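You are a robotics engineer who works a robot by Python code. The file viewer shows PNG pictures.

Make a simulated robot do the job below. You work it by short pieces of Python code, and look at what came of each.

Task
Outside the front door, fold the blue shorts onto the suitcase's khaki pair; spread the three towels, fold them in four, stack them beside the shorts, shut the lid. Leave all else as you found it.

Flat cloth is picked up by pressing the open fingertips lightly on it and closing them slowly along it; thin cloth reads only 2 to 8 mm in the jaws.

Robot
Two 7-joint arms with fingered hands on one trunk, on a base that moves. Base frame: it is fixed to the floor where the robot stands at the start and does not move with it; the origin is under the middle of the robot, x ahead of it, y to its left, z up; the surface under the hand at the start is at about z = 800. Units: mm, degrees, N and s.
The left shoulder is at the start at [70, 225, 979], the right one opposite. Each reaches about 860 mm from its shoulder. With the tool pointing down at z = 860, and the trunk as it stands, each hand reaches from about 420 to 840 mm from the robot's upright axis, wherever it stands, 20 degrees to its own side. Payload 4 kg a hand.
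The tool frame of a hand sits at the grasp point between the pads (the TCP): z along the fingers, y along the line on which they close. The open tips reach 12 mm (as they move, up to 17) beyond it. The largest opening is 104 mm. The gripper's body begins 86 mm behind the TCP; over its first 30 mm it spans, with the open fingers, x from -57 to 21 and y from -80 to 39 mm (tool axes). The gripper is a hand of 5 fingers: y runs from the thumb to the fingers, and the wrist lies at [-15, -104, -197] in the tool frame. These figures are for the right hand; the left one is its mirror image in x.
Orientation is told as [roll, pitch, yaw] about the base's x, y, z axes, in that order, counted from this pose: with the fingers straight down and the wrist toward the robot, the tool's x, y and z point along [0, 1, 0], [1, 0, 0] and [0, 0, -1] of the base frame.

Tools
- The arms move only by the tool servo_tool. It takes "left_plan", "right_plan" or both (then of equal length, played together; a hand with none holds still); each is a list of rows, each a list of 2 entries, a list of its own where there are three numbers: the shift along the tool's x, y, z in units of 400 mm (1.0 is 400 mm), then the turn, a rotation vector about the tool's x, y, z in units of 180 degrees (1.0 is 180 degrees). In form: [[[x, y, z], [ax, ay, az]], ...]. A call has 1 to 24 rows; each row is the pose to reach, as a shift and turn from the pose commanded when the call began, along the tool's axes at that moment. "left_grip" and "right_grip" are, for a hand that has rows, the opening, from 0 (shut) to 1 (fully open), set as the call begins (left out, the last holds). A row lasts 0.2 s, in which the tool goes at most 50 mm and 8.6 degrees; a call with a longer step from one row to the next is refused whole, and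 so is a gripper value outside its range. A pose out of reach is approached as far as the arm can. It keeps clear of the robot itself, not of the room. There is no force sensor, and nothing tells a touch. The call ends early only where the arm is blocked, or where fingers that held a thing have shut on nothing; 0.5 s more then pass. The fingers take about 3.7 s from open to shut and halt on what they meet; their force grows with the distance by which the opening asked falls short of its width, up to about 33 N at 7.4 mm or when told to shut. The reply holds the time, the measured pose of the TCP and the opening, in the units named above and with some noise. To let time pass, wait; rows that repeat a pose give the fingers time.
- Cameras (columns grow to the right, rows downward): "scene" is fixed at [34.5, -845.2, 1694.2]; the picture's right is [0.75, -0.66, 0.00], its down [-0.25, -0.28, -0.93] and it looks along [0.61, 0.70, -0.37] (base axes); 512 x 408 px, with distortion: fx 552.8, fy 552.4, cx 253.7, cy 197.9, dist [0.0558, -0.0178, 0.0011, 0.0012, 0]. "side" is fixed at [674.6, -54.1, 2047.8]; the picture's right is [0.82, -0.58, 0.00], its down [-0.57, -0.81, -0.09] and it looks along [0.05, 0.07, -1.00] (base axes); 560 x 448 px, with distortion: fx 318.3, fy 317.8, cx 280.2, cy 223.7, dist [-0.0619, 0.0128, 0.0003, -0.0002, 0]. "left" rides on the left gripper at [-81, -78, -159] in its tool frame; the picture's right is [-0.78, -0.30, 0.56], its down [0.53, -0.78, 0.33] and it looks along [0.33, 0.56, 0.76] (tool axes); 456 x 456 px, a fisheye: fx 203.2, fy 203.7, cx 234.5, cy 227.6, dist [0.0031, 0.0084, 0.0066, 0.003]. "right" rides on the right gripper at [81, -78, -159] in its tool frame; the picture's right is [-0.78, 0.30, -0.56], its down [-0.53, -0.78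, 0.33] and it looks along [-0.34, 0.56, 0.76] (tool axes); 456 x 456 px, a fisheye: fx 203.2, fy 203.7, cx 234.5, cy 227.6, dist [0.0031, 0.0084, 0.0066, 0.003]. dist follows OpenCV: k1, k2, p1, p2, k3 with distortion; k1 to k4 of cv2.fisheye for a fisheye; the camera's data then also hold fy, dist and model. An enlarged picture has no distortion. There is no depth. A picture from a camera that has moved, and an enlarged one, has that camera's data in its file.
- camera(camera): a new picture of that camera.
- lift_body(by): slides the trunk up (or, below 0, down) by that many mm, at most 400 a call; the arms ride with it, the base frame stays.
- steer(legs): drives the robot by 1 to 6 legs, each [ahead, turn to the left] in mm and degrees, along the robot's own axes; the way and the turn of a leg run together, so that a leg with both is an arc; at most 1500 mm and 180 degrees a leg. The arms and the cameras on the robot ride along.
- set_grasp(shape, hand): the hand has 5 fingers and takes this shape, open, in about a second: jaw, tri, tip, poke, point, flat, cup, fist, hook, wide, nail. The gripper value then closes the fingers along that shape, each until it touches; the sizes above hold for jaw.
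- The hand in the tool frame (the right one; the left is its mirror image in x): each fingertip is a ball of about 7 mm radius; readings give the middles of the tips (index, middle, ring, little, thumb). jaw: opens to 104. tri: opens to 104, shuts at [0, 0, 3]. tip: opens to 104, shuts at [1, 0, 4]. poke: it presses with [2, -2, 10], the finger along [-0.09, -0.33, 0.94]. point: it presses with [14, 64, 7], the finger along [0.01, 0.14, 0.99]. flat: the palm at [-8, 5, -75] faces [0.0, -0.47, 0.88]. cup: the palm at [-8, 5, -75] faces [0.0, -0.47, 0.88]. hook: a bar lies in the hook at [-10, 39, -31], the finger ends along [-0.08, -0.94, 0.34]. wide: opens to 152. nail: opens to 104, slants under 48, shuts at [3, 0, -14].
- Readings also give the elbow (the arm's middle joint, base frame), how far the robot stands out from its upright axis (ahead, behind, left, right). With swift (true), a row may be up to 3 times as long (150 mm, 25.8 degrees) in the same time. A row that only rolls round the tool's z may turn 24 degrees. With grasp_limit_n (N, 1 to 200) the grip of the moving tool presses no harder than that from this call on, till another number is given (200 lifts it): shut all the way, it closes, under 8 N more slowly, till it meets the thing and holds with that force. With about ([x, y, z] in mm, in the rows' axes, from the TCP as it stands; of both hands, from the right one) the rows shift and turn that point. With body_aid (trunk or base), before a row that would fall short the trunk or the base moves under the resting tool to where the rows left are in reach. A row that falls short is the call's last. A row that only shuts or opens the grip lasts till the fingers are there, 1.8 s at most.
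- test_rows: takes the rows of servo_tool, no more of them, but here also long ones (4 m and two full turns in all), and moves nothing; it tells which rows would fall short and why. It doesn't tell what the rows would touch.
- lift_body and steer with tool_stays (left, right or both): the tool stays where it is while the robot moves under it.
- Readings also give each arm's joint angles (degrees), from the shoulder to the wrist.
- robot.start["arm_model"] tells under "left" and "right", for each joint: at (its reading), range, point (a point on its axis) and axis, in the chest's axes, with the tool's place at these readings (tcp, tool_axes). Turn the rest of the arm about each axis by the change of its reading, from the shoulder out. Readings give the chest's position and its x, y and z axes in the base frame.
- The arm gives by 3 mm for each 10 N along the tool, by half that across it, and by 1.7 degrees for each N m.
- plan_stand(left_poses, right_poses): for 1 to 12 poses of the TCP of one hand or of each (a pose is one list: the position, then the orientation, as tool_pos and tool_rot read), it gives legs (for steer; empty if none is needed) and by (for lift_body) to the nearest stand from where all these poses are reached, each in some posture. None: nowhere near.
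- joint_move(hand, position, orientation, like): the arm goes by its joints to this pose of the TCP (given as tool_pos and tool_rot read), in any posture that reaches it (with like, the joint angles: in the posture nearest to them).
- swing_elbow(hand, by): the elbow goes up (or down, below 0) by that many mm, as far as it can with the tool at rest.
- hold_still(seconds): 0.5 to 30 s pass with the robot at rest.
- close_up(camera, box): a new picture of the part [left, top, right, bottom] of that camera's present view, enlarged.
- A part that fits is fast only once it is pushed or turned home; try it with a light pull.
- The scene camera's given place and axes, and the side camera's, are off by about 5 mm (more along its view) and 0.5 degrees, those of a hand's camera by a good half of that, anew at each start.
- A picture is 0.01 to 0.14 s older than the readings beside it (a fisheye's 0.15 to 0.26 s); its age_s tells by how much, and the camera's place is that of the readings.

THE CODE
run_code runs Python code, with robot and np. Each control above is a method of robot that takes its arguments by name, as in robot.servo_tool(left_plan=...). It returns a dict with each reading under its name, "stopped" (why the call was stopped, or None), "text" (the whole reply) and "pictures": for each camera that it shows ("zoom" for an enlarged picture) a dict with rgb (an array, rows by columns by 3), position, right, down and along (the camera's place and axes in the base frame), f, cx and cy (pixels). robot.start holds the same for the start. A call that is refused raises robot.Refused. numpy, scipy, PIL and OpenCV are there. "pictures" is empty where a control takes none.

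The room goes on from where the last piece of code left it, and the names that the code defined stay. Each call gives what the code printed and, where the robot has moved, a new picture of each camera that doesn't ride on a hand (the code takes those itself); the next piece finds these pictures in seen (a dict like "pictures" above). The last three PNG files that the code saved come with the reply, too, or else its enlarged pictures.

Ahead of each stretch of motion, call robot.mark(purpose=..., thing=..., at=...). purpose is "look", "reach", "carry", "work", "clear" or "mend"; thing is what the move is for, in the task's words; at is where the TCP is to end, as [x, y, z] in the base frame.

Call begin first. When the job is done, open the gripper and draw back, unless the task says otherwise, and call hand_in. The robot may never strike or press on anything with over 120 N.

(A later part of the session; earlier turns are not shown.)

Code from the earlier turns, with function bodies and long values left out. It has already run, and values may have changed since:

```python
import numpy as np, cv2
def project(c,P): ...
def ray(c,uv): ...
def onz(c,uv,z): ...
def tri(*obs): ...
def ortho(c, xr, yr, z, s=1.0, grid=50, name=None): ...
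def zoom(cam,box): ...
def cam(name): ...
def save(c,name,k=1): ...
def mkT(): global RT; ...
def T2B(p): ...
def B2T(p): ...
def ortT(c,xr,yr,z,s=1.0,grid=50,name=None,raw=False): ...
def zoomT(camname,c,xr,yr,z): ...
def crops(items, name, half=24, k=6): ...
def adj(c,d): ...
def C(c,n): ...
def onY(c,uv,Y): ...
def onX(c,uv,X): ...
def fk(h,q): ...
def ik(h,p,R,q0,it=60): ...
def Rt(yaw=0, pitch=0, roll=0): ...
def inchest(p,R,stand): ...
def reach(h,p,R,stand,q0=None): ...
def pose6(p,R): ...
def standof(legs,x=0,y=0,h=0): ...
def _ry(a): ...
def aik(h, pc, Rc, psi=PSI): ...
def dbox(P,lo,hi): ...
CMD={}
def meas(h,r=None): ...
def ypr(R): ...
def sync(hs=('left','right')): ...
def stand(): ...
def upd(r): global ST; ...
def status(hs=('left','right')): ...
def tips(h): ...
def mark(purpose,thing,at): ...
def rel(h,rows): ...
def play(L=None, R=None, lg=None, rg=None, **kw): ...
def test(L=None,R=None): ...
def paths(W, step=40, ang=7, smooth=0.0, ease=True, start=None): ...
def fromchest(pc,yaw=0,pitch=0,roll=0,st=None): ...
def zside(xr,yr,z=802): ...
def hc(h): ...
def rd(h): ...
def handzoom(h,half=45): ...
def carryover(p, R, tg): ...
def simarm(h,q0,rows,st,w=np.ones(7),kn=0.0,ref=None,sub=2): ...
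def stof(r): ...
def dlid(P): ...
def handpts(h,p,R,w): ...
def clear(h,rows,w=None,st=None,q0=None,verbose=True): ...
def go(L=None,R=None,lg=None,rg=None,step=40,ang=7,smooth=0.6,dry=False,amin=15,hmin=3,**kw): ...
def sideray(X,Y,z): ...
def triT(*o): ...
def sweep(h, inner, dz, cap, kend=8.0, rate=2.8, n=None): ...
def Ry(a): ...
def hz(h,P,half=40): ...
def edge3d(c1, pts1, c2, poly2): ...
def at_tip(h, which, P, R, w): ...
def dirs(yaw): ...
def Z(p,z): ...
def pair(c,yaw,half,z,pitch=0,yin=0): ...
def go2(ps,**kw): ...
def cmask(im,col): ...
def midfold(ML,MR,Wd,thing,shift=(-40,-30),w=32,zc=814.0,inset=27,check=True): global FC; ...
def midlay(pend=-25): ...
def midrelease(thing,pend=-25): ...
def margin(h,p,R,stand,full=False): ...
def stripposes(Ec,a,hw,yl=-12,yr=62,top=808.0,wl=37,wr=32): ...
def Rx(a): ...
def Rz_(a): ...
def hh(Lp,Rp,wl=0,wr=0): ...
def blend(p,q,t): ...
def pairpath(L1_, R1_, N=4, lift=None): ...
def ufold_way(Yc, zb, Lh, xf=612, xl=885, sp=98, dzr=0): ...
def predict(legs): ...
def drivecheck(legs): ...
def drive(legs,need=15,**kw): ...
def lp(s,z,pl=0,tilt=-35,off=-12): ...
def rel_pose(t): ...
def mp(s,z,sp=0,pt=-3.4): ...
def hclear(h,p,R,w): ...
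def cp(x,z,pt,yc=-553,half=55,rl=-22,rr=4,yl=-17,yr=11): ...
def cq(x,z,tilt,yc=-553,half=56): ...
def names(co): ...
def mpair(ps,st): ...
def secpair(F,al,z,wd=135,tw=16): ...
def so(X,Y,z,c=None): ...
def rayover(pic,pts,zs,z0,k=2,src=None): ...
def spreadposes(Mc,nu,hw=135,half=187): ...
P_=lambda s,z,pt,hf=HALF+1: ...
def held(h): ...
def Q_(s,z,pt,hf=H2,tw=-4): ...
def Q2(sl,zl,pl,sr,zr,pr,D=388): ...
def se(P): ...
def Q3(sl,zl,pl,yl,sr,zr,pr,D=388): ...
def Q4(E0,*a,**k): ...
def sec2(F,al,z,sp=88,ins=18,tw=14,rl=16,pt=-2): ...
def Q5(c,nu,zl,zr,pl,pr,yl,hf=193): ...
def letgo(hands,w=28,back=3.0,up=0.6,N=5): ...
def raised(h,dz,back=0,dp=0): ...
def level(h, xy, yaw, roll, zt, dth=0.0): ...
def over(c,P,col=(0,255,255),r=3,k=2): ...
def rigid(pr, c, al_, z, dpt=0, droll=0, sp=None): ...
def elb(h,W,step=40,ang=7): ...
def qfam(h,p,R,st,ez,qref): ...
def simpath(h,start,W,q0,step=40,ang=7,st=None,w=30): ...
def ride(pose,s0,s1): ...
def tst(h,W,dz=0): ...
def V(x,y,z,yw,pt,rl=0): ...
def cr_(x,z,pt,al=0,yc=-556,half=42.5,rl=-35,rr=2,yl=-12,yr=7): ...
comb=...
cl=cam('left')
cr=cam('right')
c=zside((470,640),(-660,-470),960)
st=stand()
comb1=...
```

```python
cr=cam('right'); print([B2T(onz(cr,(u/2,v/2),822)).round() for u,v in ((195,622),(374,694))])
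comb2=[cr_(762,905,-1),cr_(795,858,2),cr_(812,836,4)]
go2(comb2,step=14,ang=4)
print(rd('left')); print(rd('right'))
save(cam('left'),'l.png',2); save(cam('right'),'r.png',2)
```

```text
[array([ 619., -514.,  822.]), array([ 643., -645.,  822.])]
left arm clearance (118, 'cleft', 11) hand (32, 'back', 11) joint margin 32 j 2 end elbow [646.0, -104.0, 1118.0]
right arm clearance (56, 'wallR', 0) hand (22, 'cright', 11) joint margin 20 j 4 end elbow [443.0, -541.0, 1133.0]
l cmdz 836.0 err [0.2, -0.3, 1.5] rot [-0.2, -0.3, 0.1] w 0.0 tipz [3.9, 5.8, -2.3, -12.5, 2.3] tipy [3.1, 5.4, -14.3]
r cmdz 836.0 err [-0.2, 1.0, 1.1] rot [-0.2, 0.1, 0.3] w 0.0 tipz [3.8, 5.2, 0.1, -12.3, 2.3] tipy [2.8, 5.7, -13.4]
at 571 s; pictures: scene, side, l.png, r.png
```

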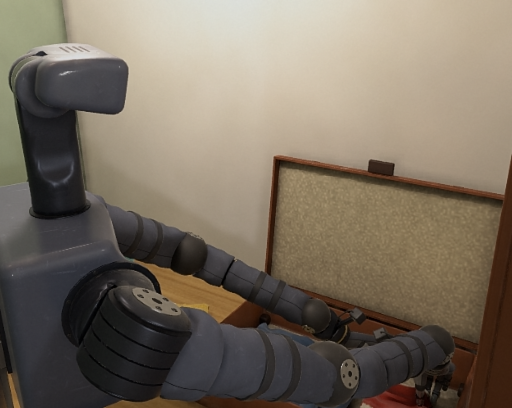

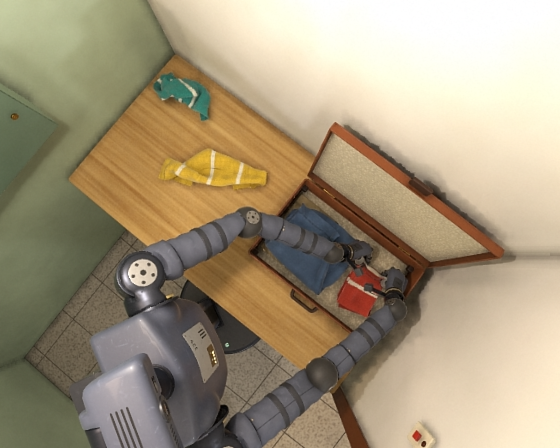

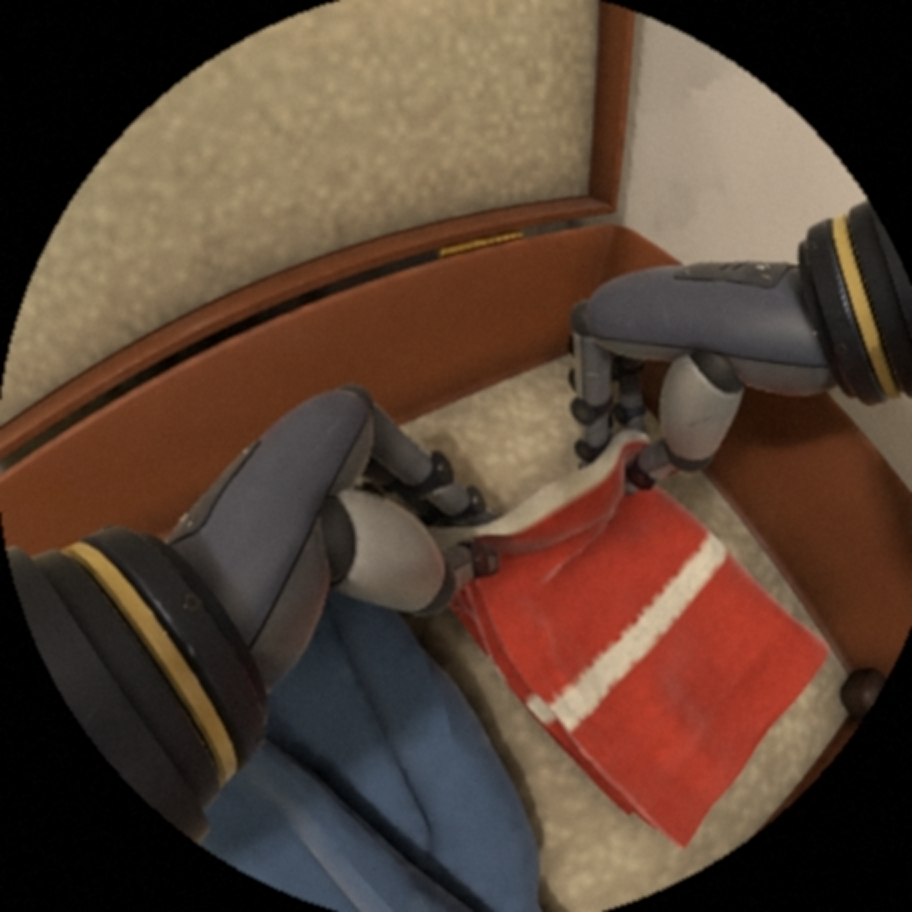

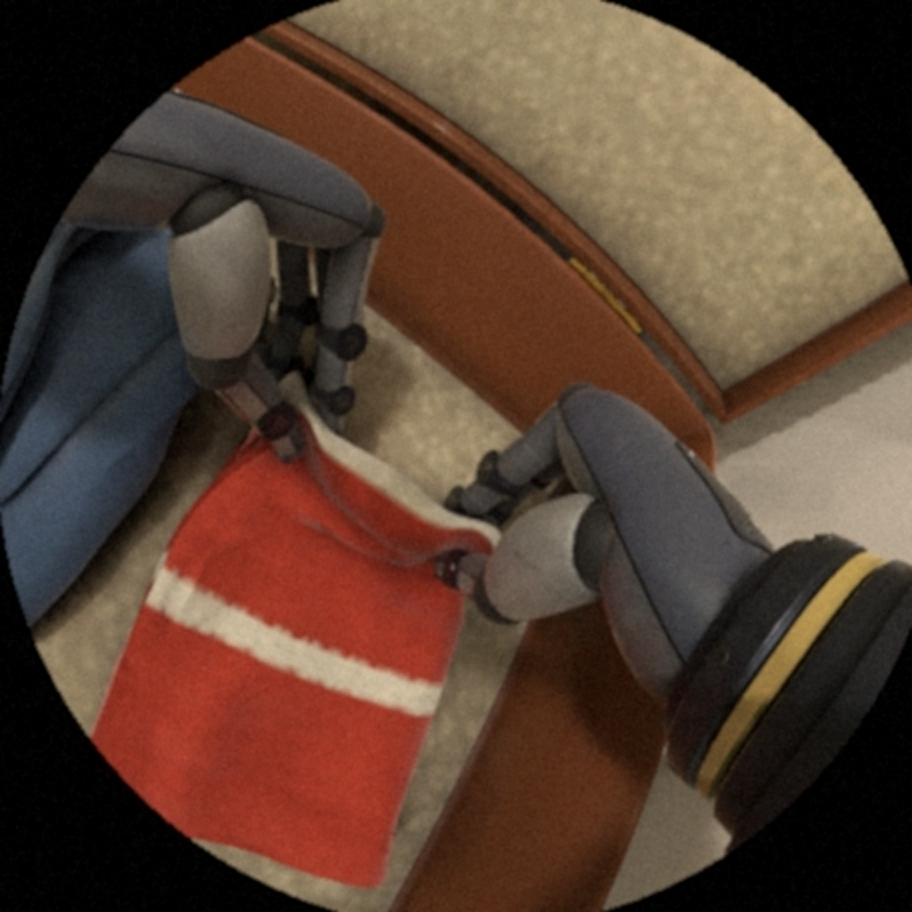

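```python
mark('clear','red towel',np.array([760,-590,990.]))
rows=[cr_(812+2.2*i,836+1.2*i,4) for i in range(1,6)]
print(hclear('left',*rows[-1][0],28),hclear('right',*rows[-1][1],28))
play(L=[r[0] for r in rows],R=[r[1] for r in rows],lg=28,rg=28)
go2([cr_(824,872,2),cr_(790,960,-6,half=50),cr_(735,1040,-16,half=62,yc=-535)],step=[14,28,32],ang=6)
c=zside((540,940),(-720,-380),825); ortT(c,(540,940),(-720,-380),825,s=1.6,name='a.png')
save(cam('left'),'l.png',2); save(cam('right'),'r.png',2)
```

```text
{'front': 176, 'back': 19, 'cright': 144, 'wallR': 213, 'lid': 40} {'front': 171, 'back': 23, 'cright': 23, 'wallR': 79, 'lid': 43}
left arm clearance (122, 'lid', 0) hand (19, 'back', 0) joint margin 33 j 2 end elbow [682.0, -16.0, 1155.0]
right arm clearance (2, 'bell', 7) hand (25, 'cright', 1) joint margin 0 j 3 end elbow [362.0, -667.0, 1421.0]
Traceback (most recent call last):
  File "code236", line 6, in <module>
    go2([cr_(824,872,2),cr_(790,960,-6,half=50),cr_(735,1040,-16,half=62,yc=-535)],step=[14,28,32],ang=6)
    ~~~^^^^^^^^^^^^^^^^^^^^^^^^^^^^^^^^^^^^^^^^^^^^^^^^^^^^^^^^^^^^^^^^^^^^^^^^^^^^^^^^^^^^^^^^^^^^^^^^^^
  File "code74", line 4, in go2
    def go2(ps,**kw): return go(L=[p[0] for p in ps],R=[p[1] for p in ps],**kw)
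                             ~~^^^^^^^^^^^^^^^^^^^^^^^^^^^^^^^^^^^^^^^^^^^^^^^^
  File "code33", line 38, in go
    if not ok: raise RuntimeError('move not made: check failed')
               ^^^^^^^^^^^^^^^^^^^^^^^^^^^^^^^^^^^^^^^^^^^^^^^^^
RuntimeError: move not made: check failed
at 575 s; pictures: scene, side
```

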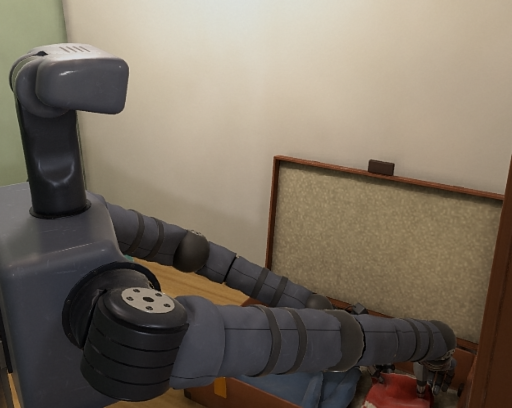

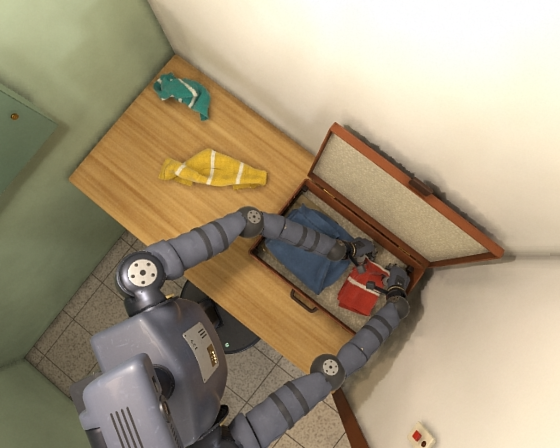

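```python
status()
for W in ([cr_(822,872,2)[1]],[cr_(820,868,-2)[1],cr_(790,930,-14)[1],cr_(740,990,-28,yc=-520)[1]],[cr_(820,868,-4)[1],V(790,-570,940,0,-16,0),V(760,-480,1000,5,-25,0)]):
    elb('right',W,step=14,ang=4)
save(cam('right'),'r.png',2)
```

```text
t 575.2 stand [222.5, -182.9, -26.3, 1299.0]
  left [823.2, -513.4, 842.8] [-12.0, 3.9, -35.1] err [0.2, 0.1, 0.8] w 24.2 elbow [649.0, -106.0, 1124.0] q [58, 9, -87, 50, 34, -28, 96]
  right [821.3, -597.7, 841.7] [6.7, 3.8, 2.0] err [-1.7, 0.8, -0.3] w 21.1 elbow [466.0, -536.0, 1173.0] q [69, 0, -120, 11, 140, -36, -38]
right arm clearance (58, 'wallR', 3) hand (25, 'cright', 2) joint margin 11 j 4 end elbow [457.0, -585.0, 1217.0]
[[466.0, -540.0, 1177.0], [457.0, -585.0, 1217.0]]
[  78.    8. -125.   32.  136.  -28.  -27.]
right arm clearance (-2, 'bell', 9) hand (25, 'cright', 1) joint margin 2 j 3 end elbow [369.0, -687.0, 1346.0]
[[461.0, -562.0, 1189.0], [432.0, -629.0, 1247.0], [409.0, -659.0, 1289.0], [393.0, -672.0, 1325.0], [372.0, -684.0, 1344.0]]
[ 103.   31. -145.   96.  139.   28.  -25.]
right arm clearance (34, 'bell', 11) hand (25, 'cright', 1) joint margin 0 j 3 end elbow [431.0, -621.0, 1381.0]
[[460.0, -564.0, 1189.0], [441.0, -622.0, 1258.0], [452.0, -608.0, 1336.0], [438.0, -621.0, 1353.0], [432.0, -626.0, 1365.0], [431.0, -622.0, 1379.0]]
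[ 108.   15. -147.  100.  164.   37.  -36.]
at 576 s; pictures: r.png
```

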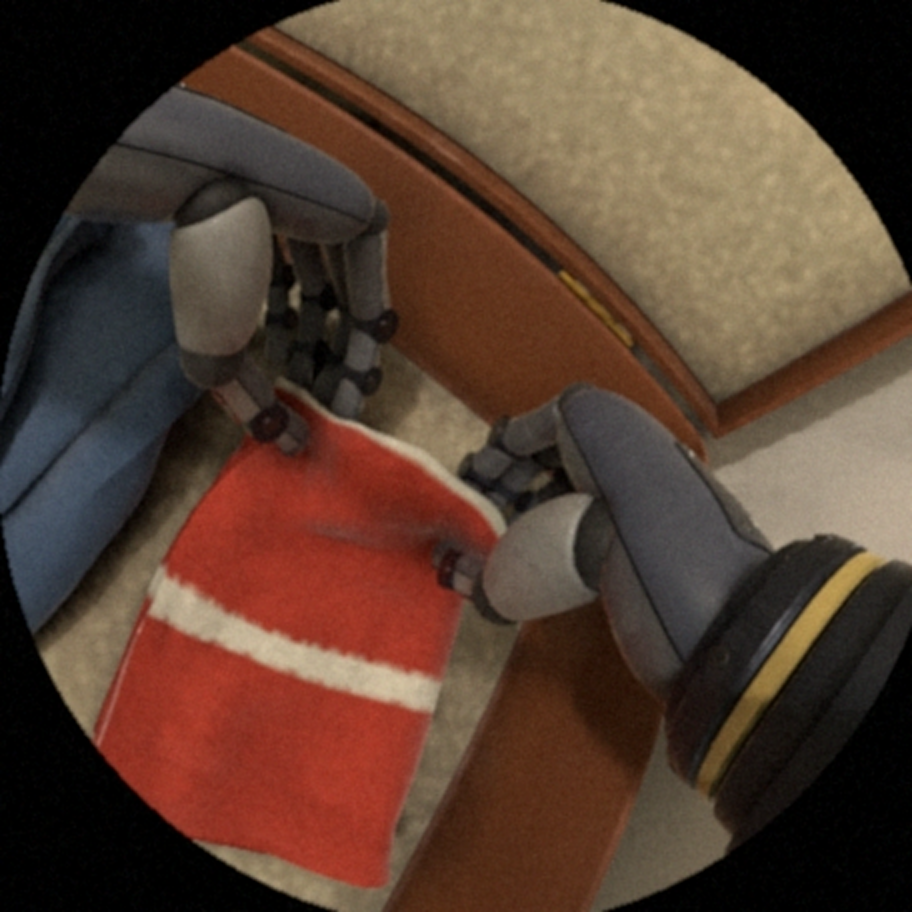

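```python
go2([cr_(825,865,3),cr_(822,895,0)],step=[11,15],ang=4)
status()
save(cam('right'),'r.png',2)
```

```text
left arm clearance (121, 'lid', 0) hand (18, 'back', 2) joint margin 32 j 2 end elbow [664.0, -83.0, 1137.0]
right arm clearance (54, 'bell', 5) hand (24, 'back', 1) joint margin 6 j 4 end elbow [451.0, -604.0, 1242.0]
t 577.6 stand [222.5, -183.1, -26.3, 1298.9]
  left [822.3, -513.2, 895.2] [-11.8, 0.1, -35.0] err [0.3, 0.3, 0.2] w 30.1 elbow [664.0, -82.0, 1136.0] q [60, 14, -84, 63, 26, -36, 101]
  right [821.7, -598.2, 894.9] [6.8, 0.2, 2.3] err [-0.3, 0.3, -0.1] w 27.9 elbow [445.0, -609.0, 1233.0] q [80, 13, -120, 41, 124, -26, -18]
at 578 s; pictures: scene, side, r.png
```

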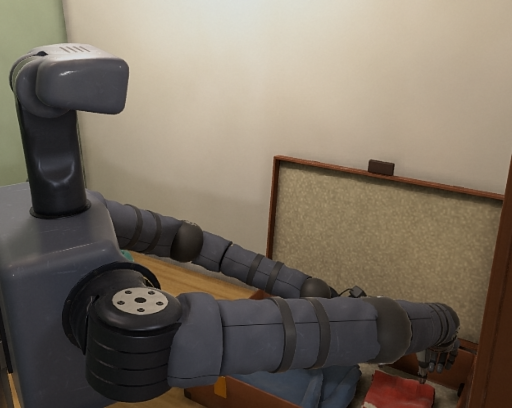

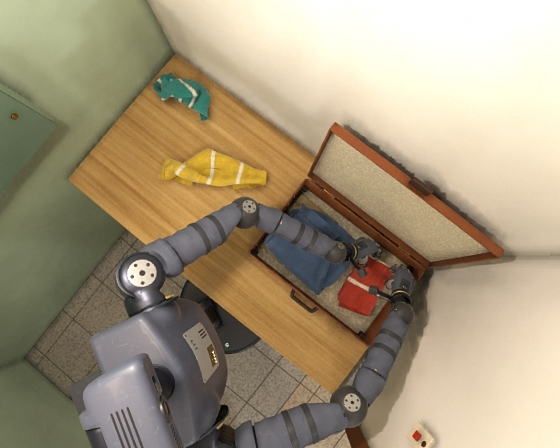

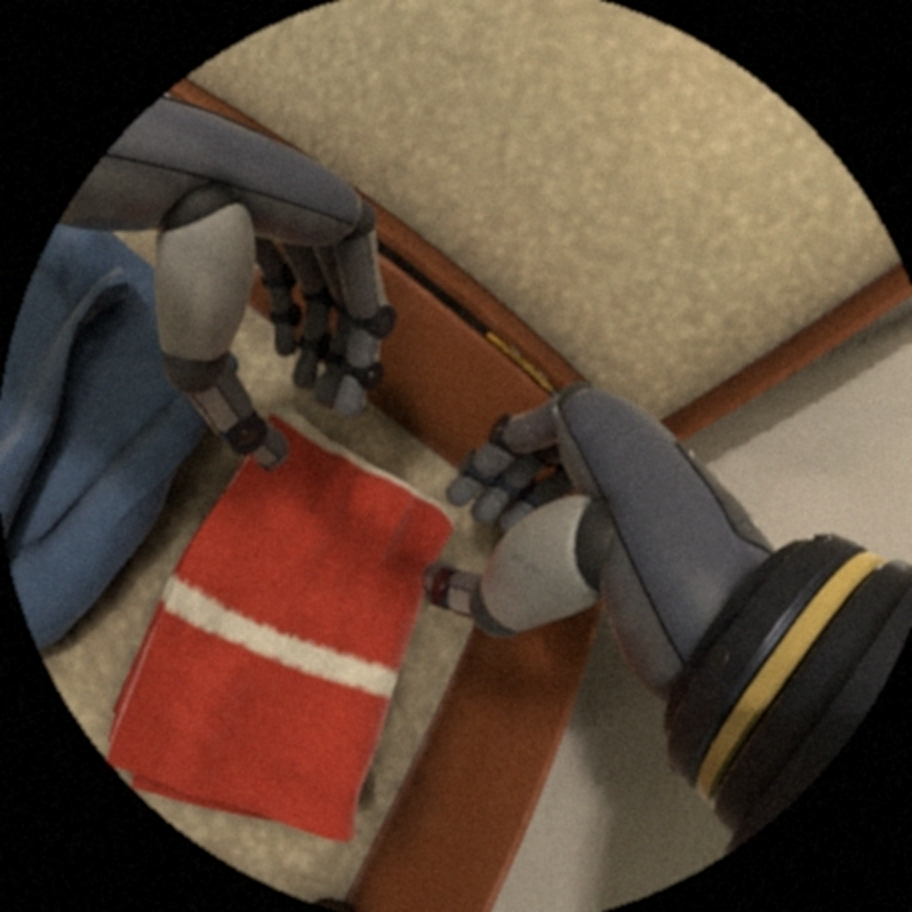

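```python
upd(robot.swing_elbow(hand='right',by=-125.0)); sync(['right']); status()
c=zside((520,900),(-50,380),815); save(c,'a.png',1.8)
ortT(c,(520,900),(-50,380),808,s=2.2,name='b.png')
c2=C(zoom('scene',[110,240,260,360]),'scene'); save(c2,'c.png',1.6)
```

```text
t 580.1 stand [222.6, -182.8, -26.3, 1298.7]
  left [821.9, -513.3, 895.0] [-11.9, 0.2, -35.1] err [-0.1, 0.2, 0.0] w 30.1 elbow [664.0, -82.0, 1136.0] q [60, 14, -84, 63, 27, -36, 101]
  right [822.4, -597.6, 894.5] [6.9, 0.0, 2.0] err [0.0, 0.0, 0.0] w 27.9 elbow [421.0, -551.0, 1112.0] q [52, 4, -25, 41, 39, -56, -25]
at 580 s; pictures: scene, side, a.png, b.png, c.png
```

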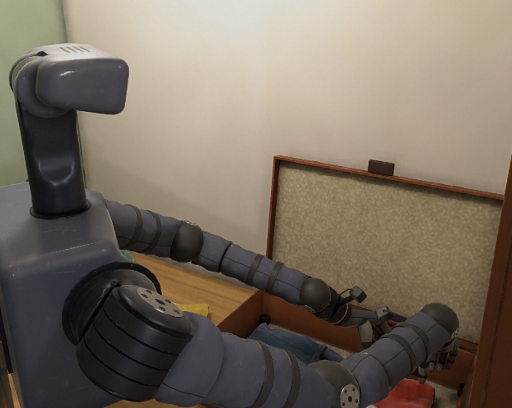

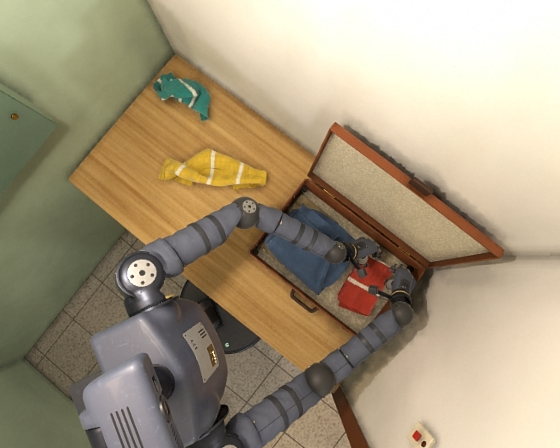

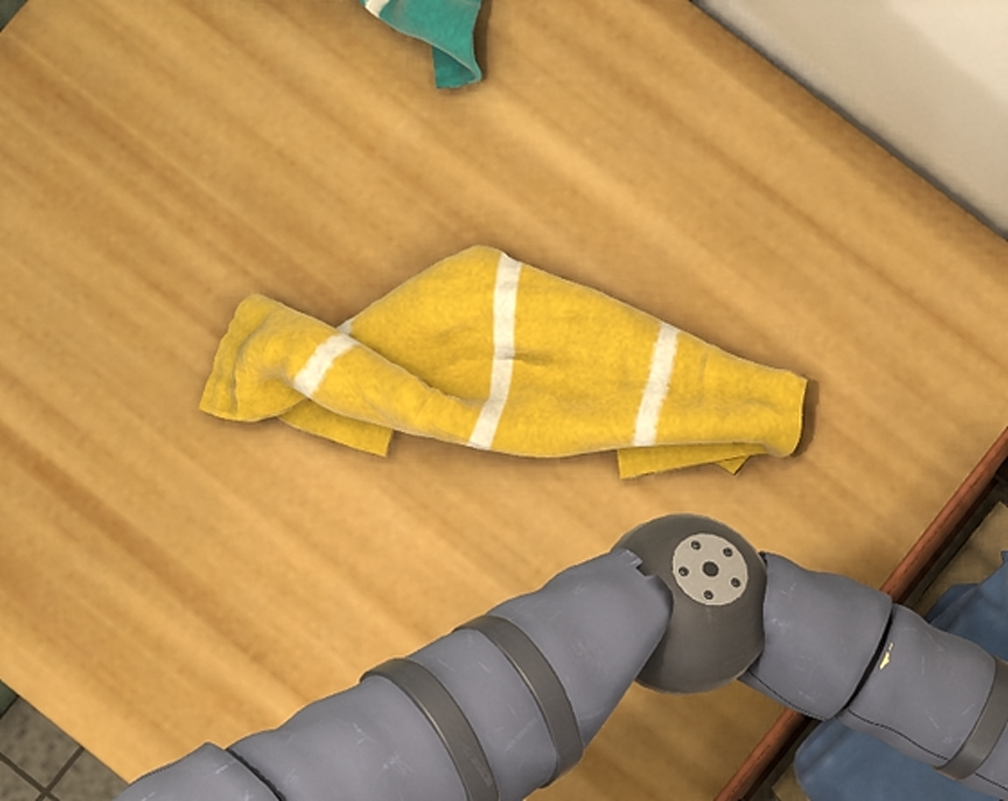

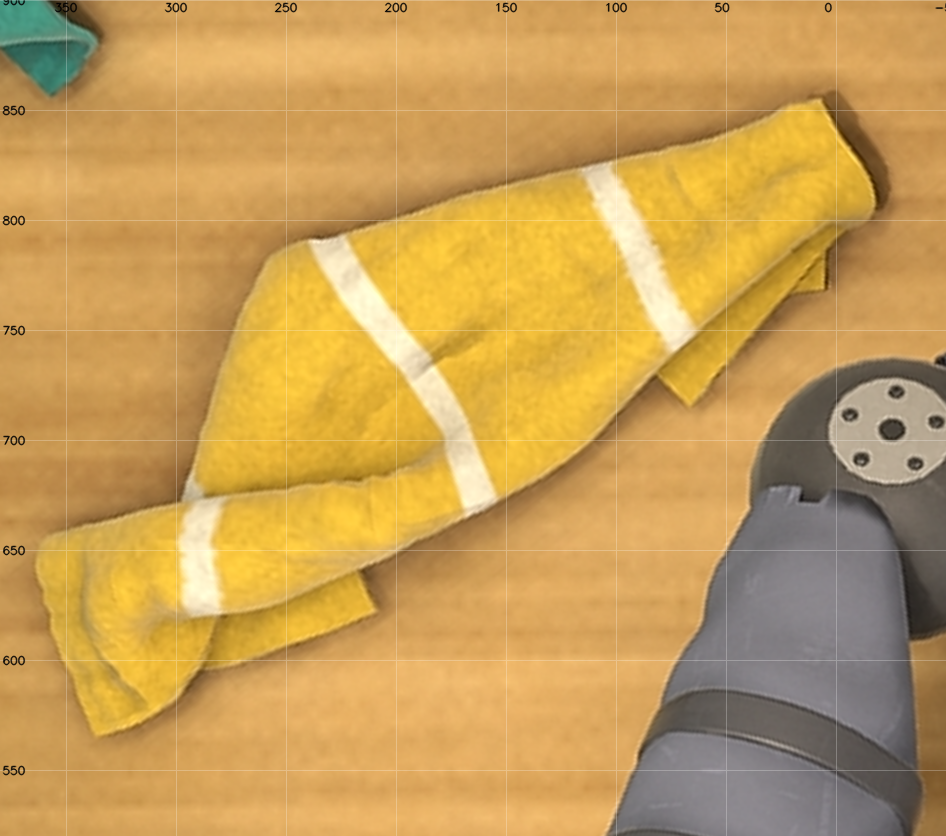

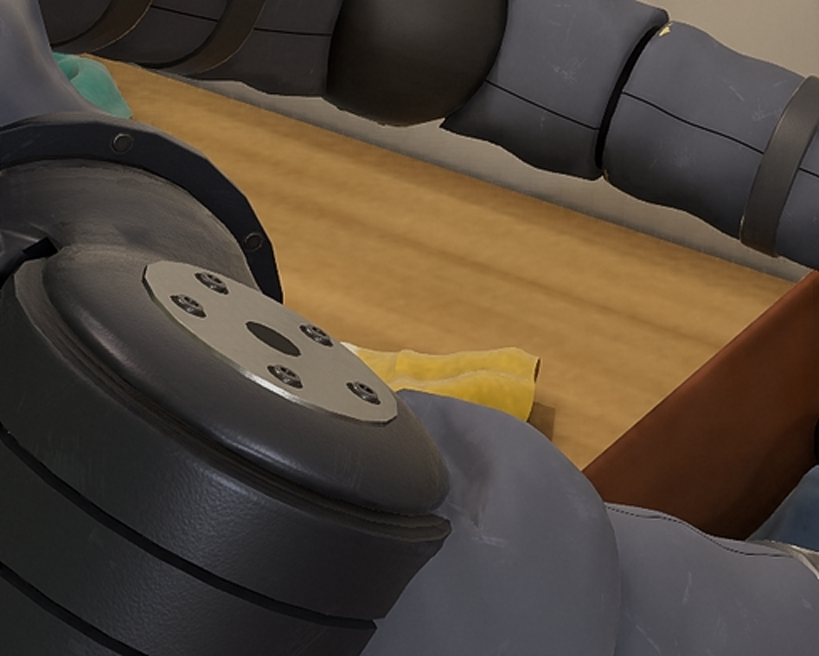

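```python
legb=[30,68]; S1=predict([legb]); st=stand()
tL=ride(V(585,285,1000,22,-10,-4),S1,st); tR=ride(V(735,10,1010,45,-14,4),S1,st); print(tL[0].round(),np.round(ypr(tL[1])),tR[0].round(),np.round(ypr(tR[1])))
Lw=[V(805,-470,965,-22,-4,-26),tL]; Rw=[V(775,-590,975,0,-10,2),tR]
o=paths({'left':Lw,'right':Rw},35,7,0.6); print(min(hh(a,b,40,40) for a,b in zip(o['left'],o['right'])))
elb('right',Rw)
go(L=Lw,R=Rw,lg=40,rg=44,step=35,ang=7,dry=True)
```

```text
[ 778. -319. 1000.] [-46. -10.  -4.] [ 579. -561. 1010.] [-23. -14.   4.]
19
right arm clearance (62, 'wallR', 0) hand (35, 'cright', 0) joint margin 12 j 4 end elbow [181.0, -537.0, 991.0]
[[402.0, -558.0, 1094.0], [314.0, -570.0, 1036.0], [224.0, -553.0, 1000.0]]
[  6.  20. -13. 132.  10. -81.  23.]
left arm clearance (145, 'lid', 0) hand (21, 'back', 0) joint margin 32 j 4 end elbow [692.0, 101.0, 1249.0]
right arm clearance (61, 'wallR', 0) hand (35, 'cright', 0) joint margin 12 j 4 end elbow [181.0, -536.0, 991.0]
ok 10 rows
at 580 s; pictures: scene, side
```

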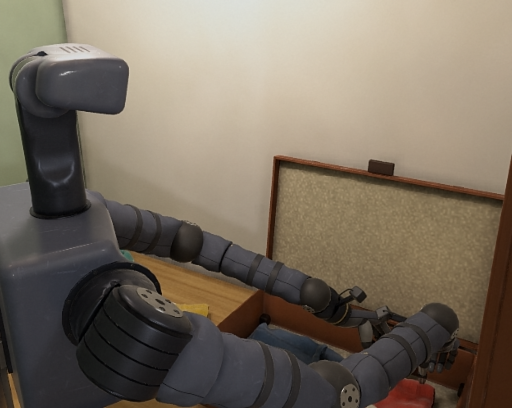

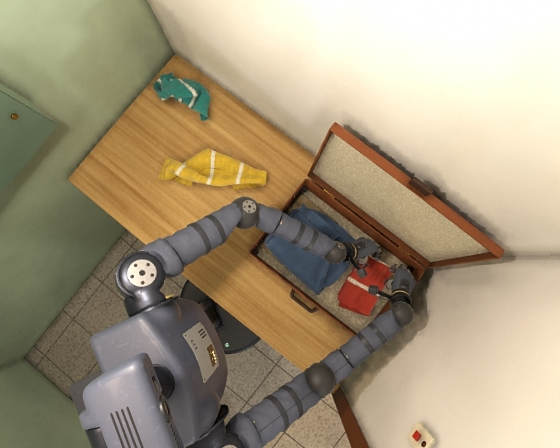

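```python
tR=ride(V(785,10,1030,45,-8,6),S1,st)
Rw=[V(780,-590,980,0,-6,2),tR]
mark('clear','red towel',tR[0])
go(L=Lw,R=Rw,lg=40,rg=44,step=35,ang=7)
status()
c=zside((540,940),(-720,-380),825); ortT(c,(540,940),(-720,-380),825,s=1.6,name='a.png')
drivecheck([legb])
```

```text
left arm clearance (144, 'lid', 0) hand (21, 'back', 0) joint margin 32 j 4 end elbow [692.0, 101.0, 1249.0]
right arm clearance (61, 'wallR', 0) hand (35, 'cright', 0) joint margin 21 j 4 end elbow [221.0, -582.0, 1015.0]
t 582.8 stand [222.6, -183.3, -26.3, 1298.2]
  left [778.4, -318.9, 1000.2] [-46.0, -10.1, -3.8] err [0.2, 0.1, 0.2] w 39.1 elbow [692.0, 101.0, 1250.0] q [79, 49, -99, 112, 34, -46, 68]
  right [597.8, -609.1, 1030.7] [-22.8, -7.9, 5.8] err [-0.3, -1.6, 0.7] w 42.8 elbow [213.0, -603.0, 1027.0] q [18, 29, -12, 123, 26, -86, 25]
drive ends [251.0, -179.0, 42.0, 1298.0] clearance {'left': (78, 0, np.float64(0.2)), 'right': (62, 0, np.float64(0.8))}
at 583 s; pictures: scene, side, a.png
```

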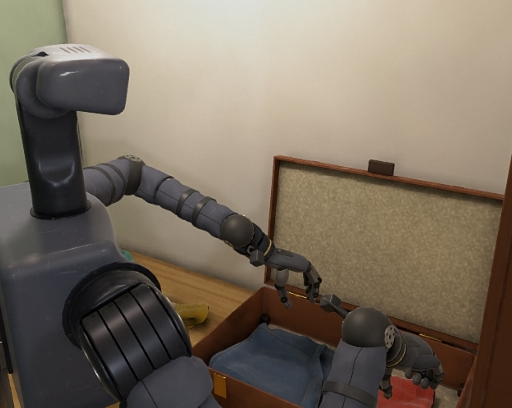

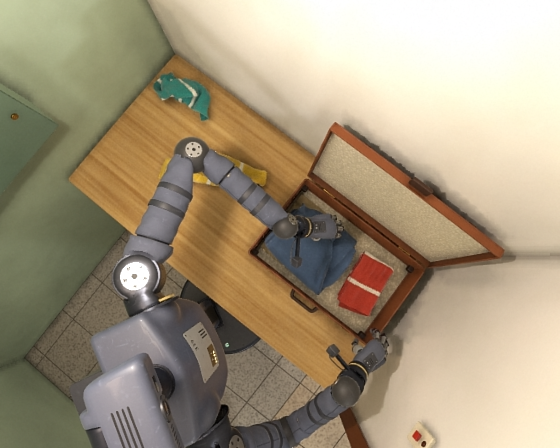

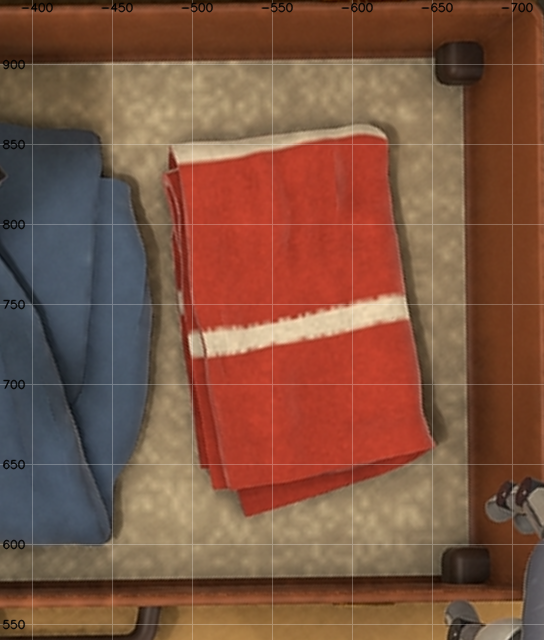

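```python
mark('reach','yellow towel',np.array([605,320,830.]))
drive([[30,66]]); status()
cl=cam('left'); cr=cam('right')
zl=hz('left',np.array([620,290,815.]),45); zr=hz('right',np.array([770,40,815.]),45)
save(zl,'l.png',1.9); save(zr,'r.png',1.9)
```

```text
drive ends [251.0, -180.0, 40.0, 1298.0] clearance {'left': (78, 0, np.float64(0.2)), 'right': (62, 0, np.float64(0.8))}
t 586.2 stand [250.9, -180.3, 39.3, 1298.2]
  left [604.0, 269.6, 999.9] [19.7, -10.1, -4.0] err [0.0, 0.0, 0.0] w 39.1 elbow [186.0, 365.0, 1249.0] q [78, 49, -99, 112, 34, -46, 68]
  right [793.9, -14.4, 1030.7] [42.8, -7.9, 5.8] err [0.0, 0.0, 0.0] w 42.8 elbow [630.0, -363.0, 1027.0] q [18, 29, -12, 123, 26, -86, 25]
at 586 s; pictures: scene, side, l.png, r.png
```

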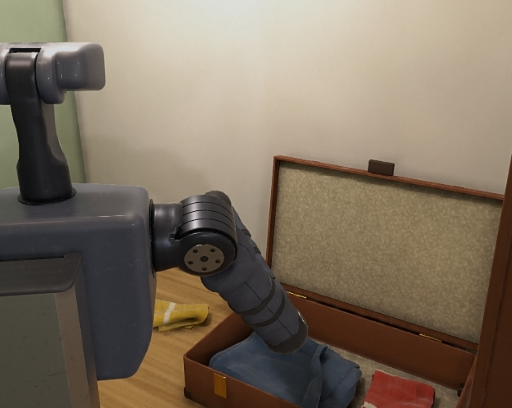

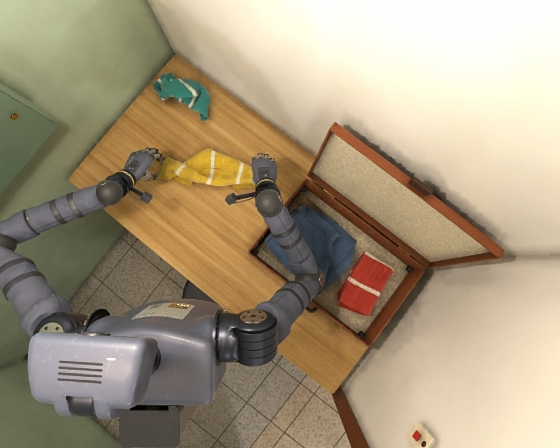

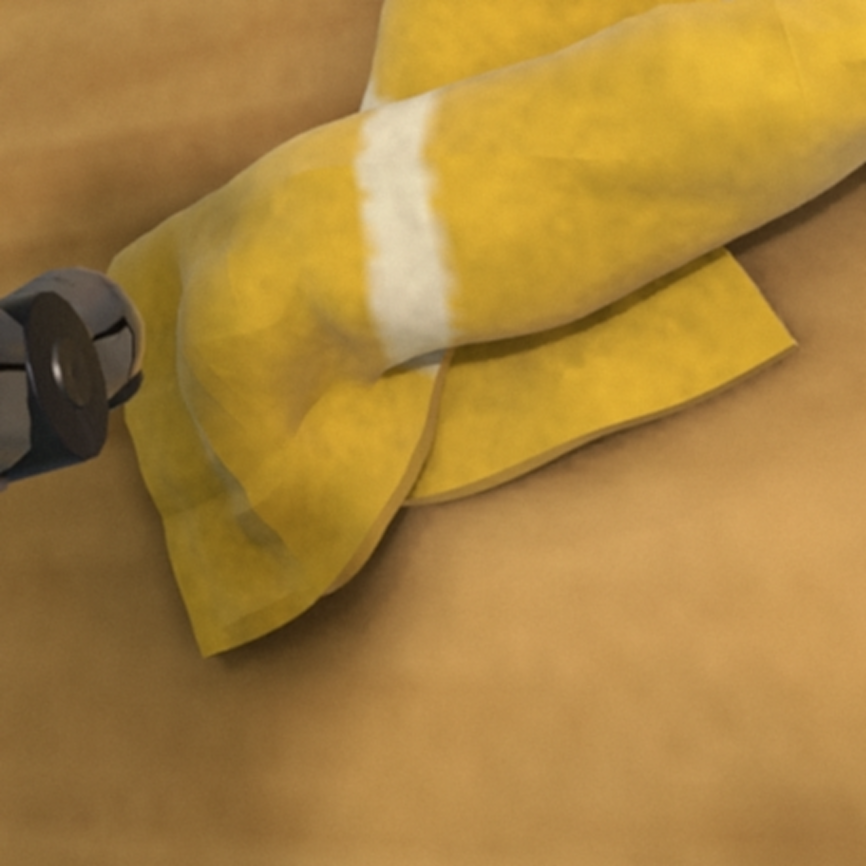

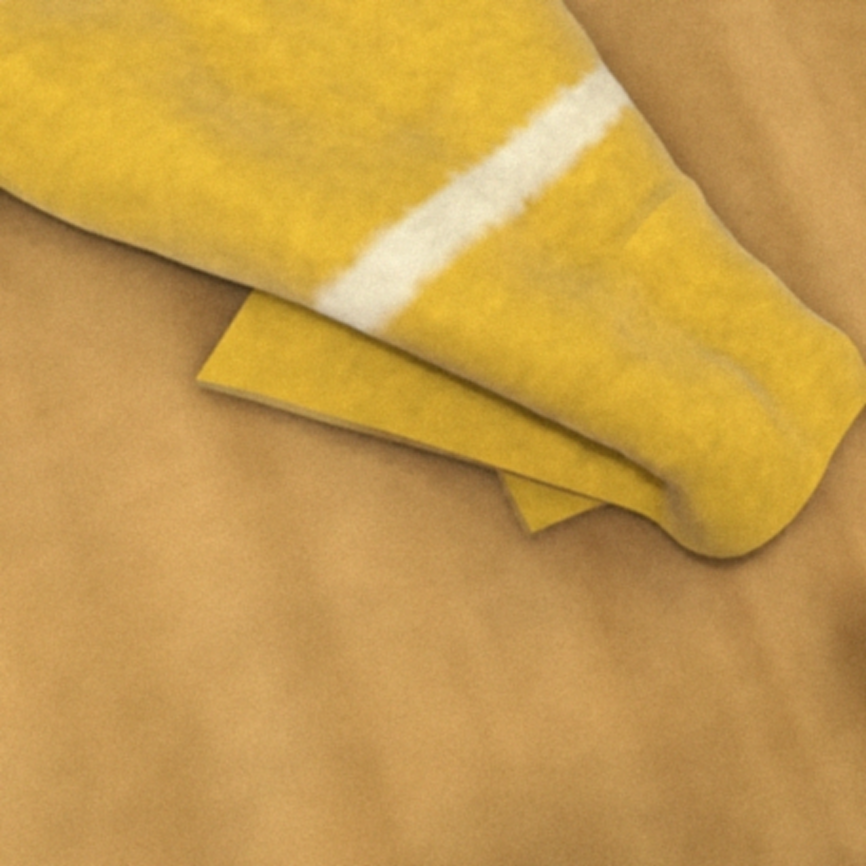

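```python
zr2=hz('right',np.array([600,310,815.]),30); save(zr2,'r.png',1.7)
c=zside((540,700),(230,400),815); save(c,'a.png',1.5)
for nm,uv in (('A',(205,655)),('edge1',(330,592)),('edge2',(405,503)),('edge3',(450,352)),('B',(797,344)),('short',(163,520))):
    print(nm,[B2T(onz(zl,(uv[0]/1.9,uv[1]/1.9),z)).round().tolist() for z in (804,815,830)])
print('C',B2T(onz(zr,(198/1.9,380/1.9),806)).round(),'D',B2T(onz(zr,(533/1.9,532/1.9),804)).round())
```

```text
A [[566.0, 338.0, 804.0], [565.0, 333.0, 815.0], [563.0, 325.0, 830.0]]
edge1 [[579.0, 309.0, 804.0], [577.0, 304.0, 815.0], [575.0, 298.0, 830.0]]
edge2 [[596.0, 291.0, 804.0], [594.0, 287.0, 815.0], [591.0, 282.0, 830.0]]
edge3 [[627.0, 278.0, 804.0], [623.0, 275.0, 815.0], [619.0, 270.0, 830.0]]
B [[623.0, 209.0, 804.0], [620.0, 208.0, 815.0], [616.0, 206.0, 830.0]]
short [[594.0, 349.0, 804.0], [592.0, 343.0, 815.0], [589.0, 335.0, 830.0]]
C [711.  66. 806.] D [766.   5. 804.]
at 586 s; pictures: r.png, a.png
```

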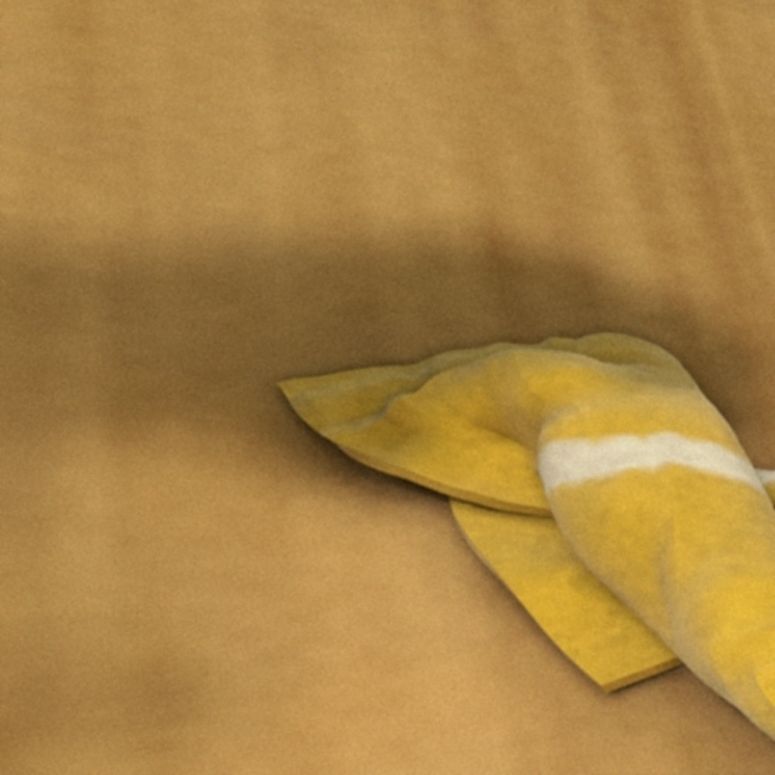

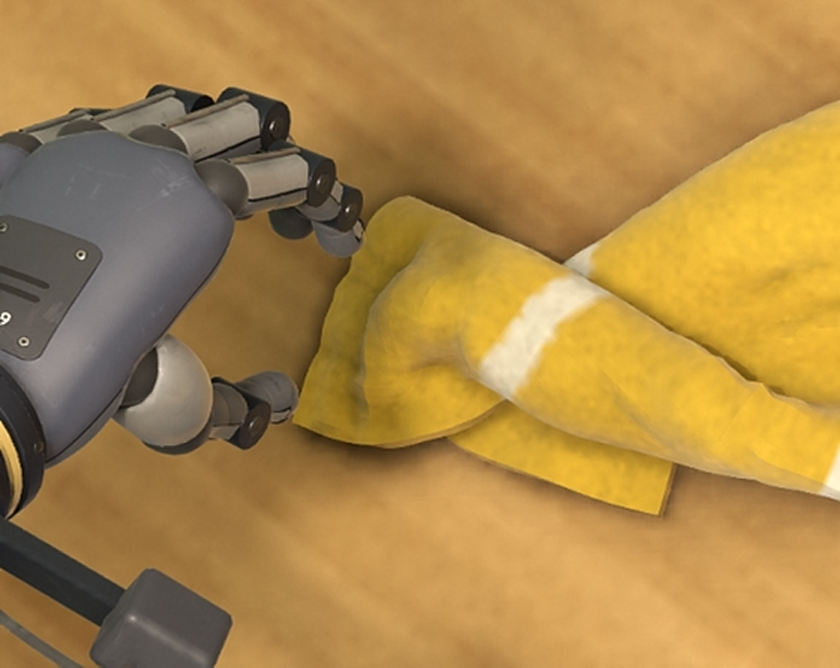

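```python
for nm,a_,b_ in (('A',(205,655),(279,383)),('edge1',(330,592),(352,458)),('crease',(245,515),(392,403)),('stripe',(420,355),(548,470))):
    print(nm,triT((zl,(a_[0]/1.9,a_[1]/1.9)),(zr2,(b_[0]/1.7,b_[1]/1.7))))
```

```text
A (array([564.1, 330.2, 817.6]), array([1.2, 1.2]))
edge1 (array([576. , 303. , 814.1]), array([1.8, 1.8]))
crease (array([588.4, 315.5, 826.7]), array([2.4, 2.4]))
stripe (array([618.2, 274.8, 836.9]), array([1.4, 1.4]))
at 586 s; pictures: none, as the robot has not moved
```

```python
Lq=(np.array([605,324,814.3]),Rt(24,-4,0))
mark('reach','yellow towel',Lq[0])
go(L=[(Lq[0]+[-2,-4,50],Lq[1]),(Lq[0]+[0,0,14],Lq[1]),Lq],lg=44,step=[34,18,7],ang=6)
print(rd('left')); save(zoom('left',[150,170,330,350]),'a.png',1.5)
```

```text
left arm clearance (115, 'box', 0) hand (35, 'table', 9) joint margin 34 j 4 end elbow [231.0, 334.0, 1168.0]
l cmdz 814.3 err [0.5, 0.2, 2.2] rot [-0.0, 0.1, 0.1] w 42.5 tipz [3.3, 3.9, 1.2, -12.5, 2.3] tipy [29.2, 28.6, -29.4]
at 588 s; pictures: scene, side, a.png
```

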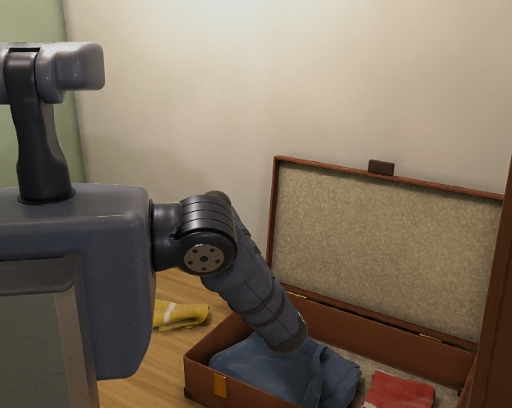

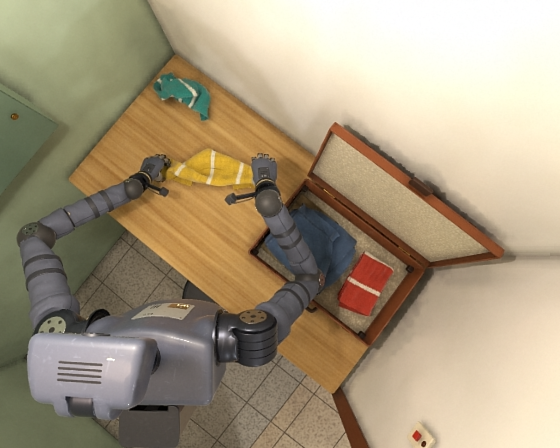

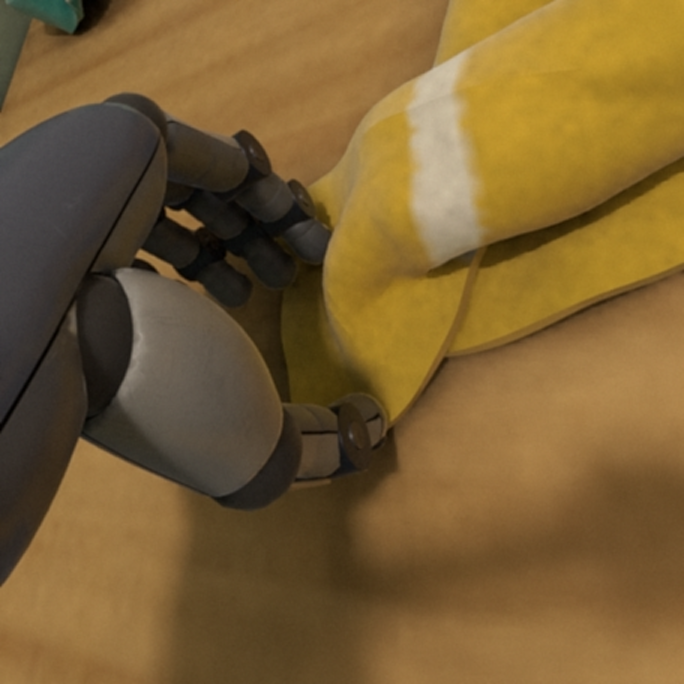

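```python
mark('work','yellow towel',Lq[0])
play(L=[CMD['left']]*3,lg=0)
print(rd('left'),held('left')); save(zoom('left',[150,170,330,350]),'a.png',1.5)
```

```text
l cmdz 814.3 err [0.7, 0.3, 2.7] rot [-0.2, -0.0, 0.1] w 0.0 tipz [4.1, 5.3, 0.7, -12.8, 2.8] tipy [10.9, 10.2, -5.8] (16.7, -5.8)
at 592 s; pictures: scene, side, a.png
```

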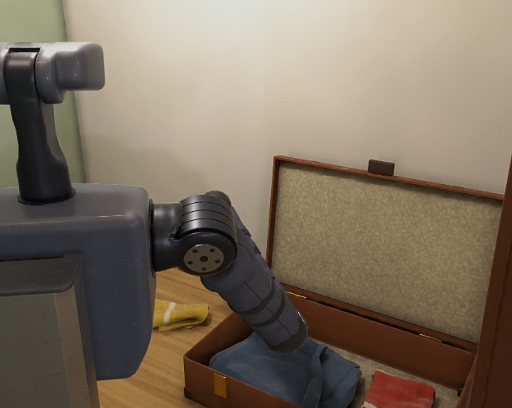

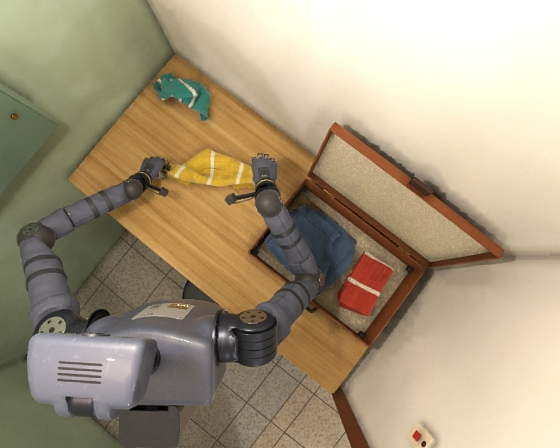

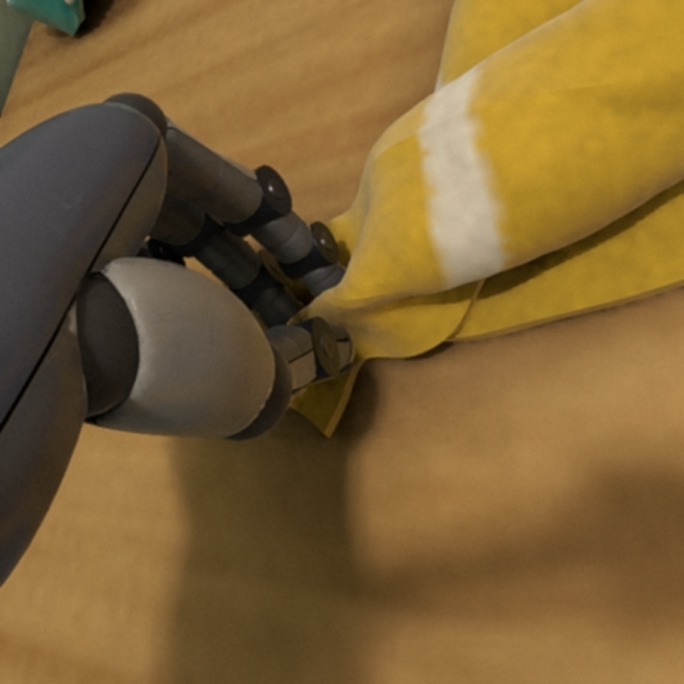

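```python
Lw=[V(604,322,850,24,-5),V(600,312,980,26,-10),V(590,305,1105,30,-16),V(515,345,1030,36,-14),V(455,385,905,42,-10)]
mark('work','yellow towel',Lw[-1][0])
go(L=Lw,step=[14,30,32,30,26],ang=6)
print(held('left'))
c=zside((400,900),(-50,500),815); ortT(c,(400,900),(-50,500),806,s=1.6,name='a.png')
save(cam('left'),'l.png',2); save(cam('right'),'r.png',2)
```

```text
left arm clearance (110, 'box', 11) hand (42, 'table', 0) joint margin 20 j 4 end elbow [74.0, 349.0, 1230.0]
(14.9, -4.5)
at 596 s; pictures: scene, side, a.png, l.png, r.png
```

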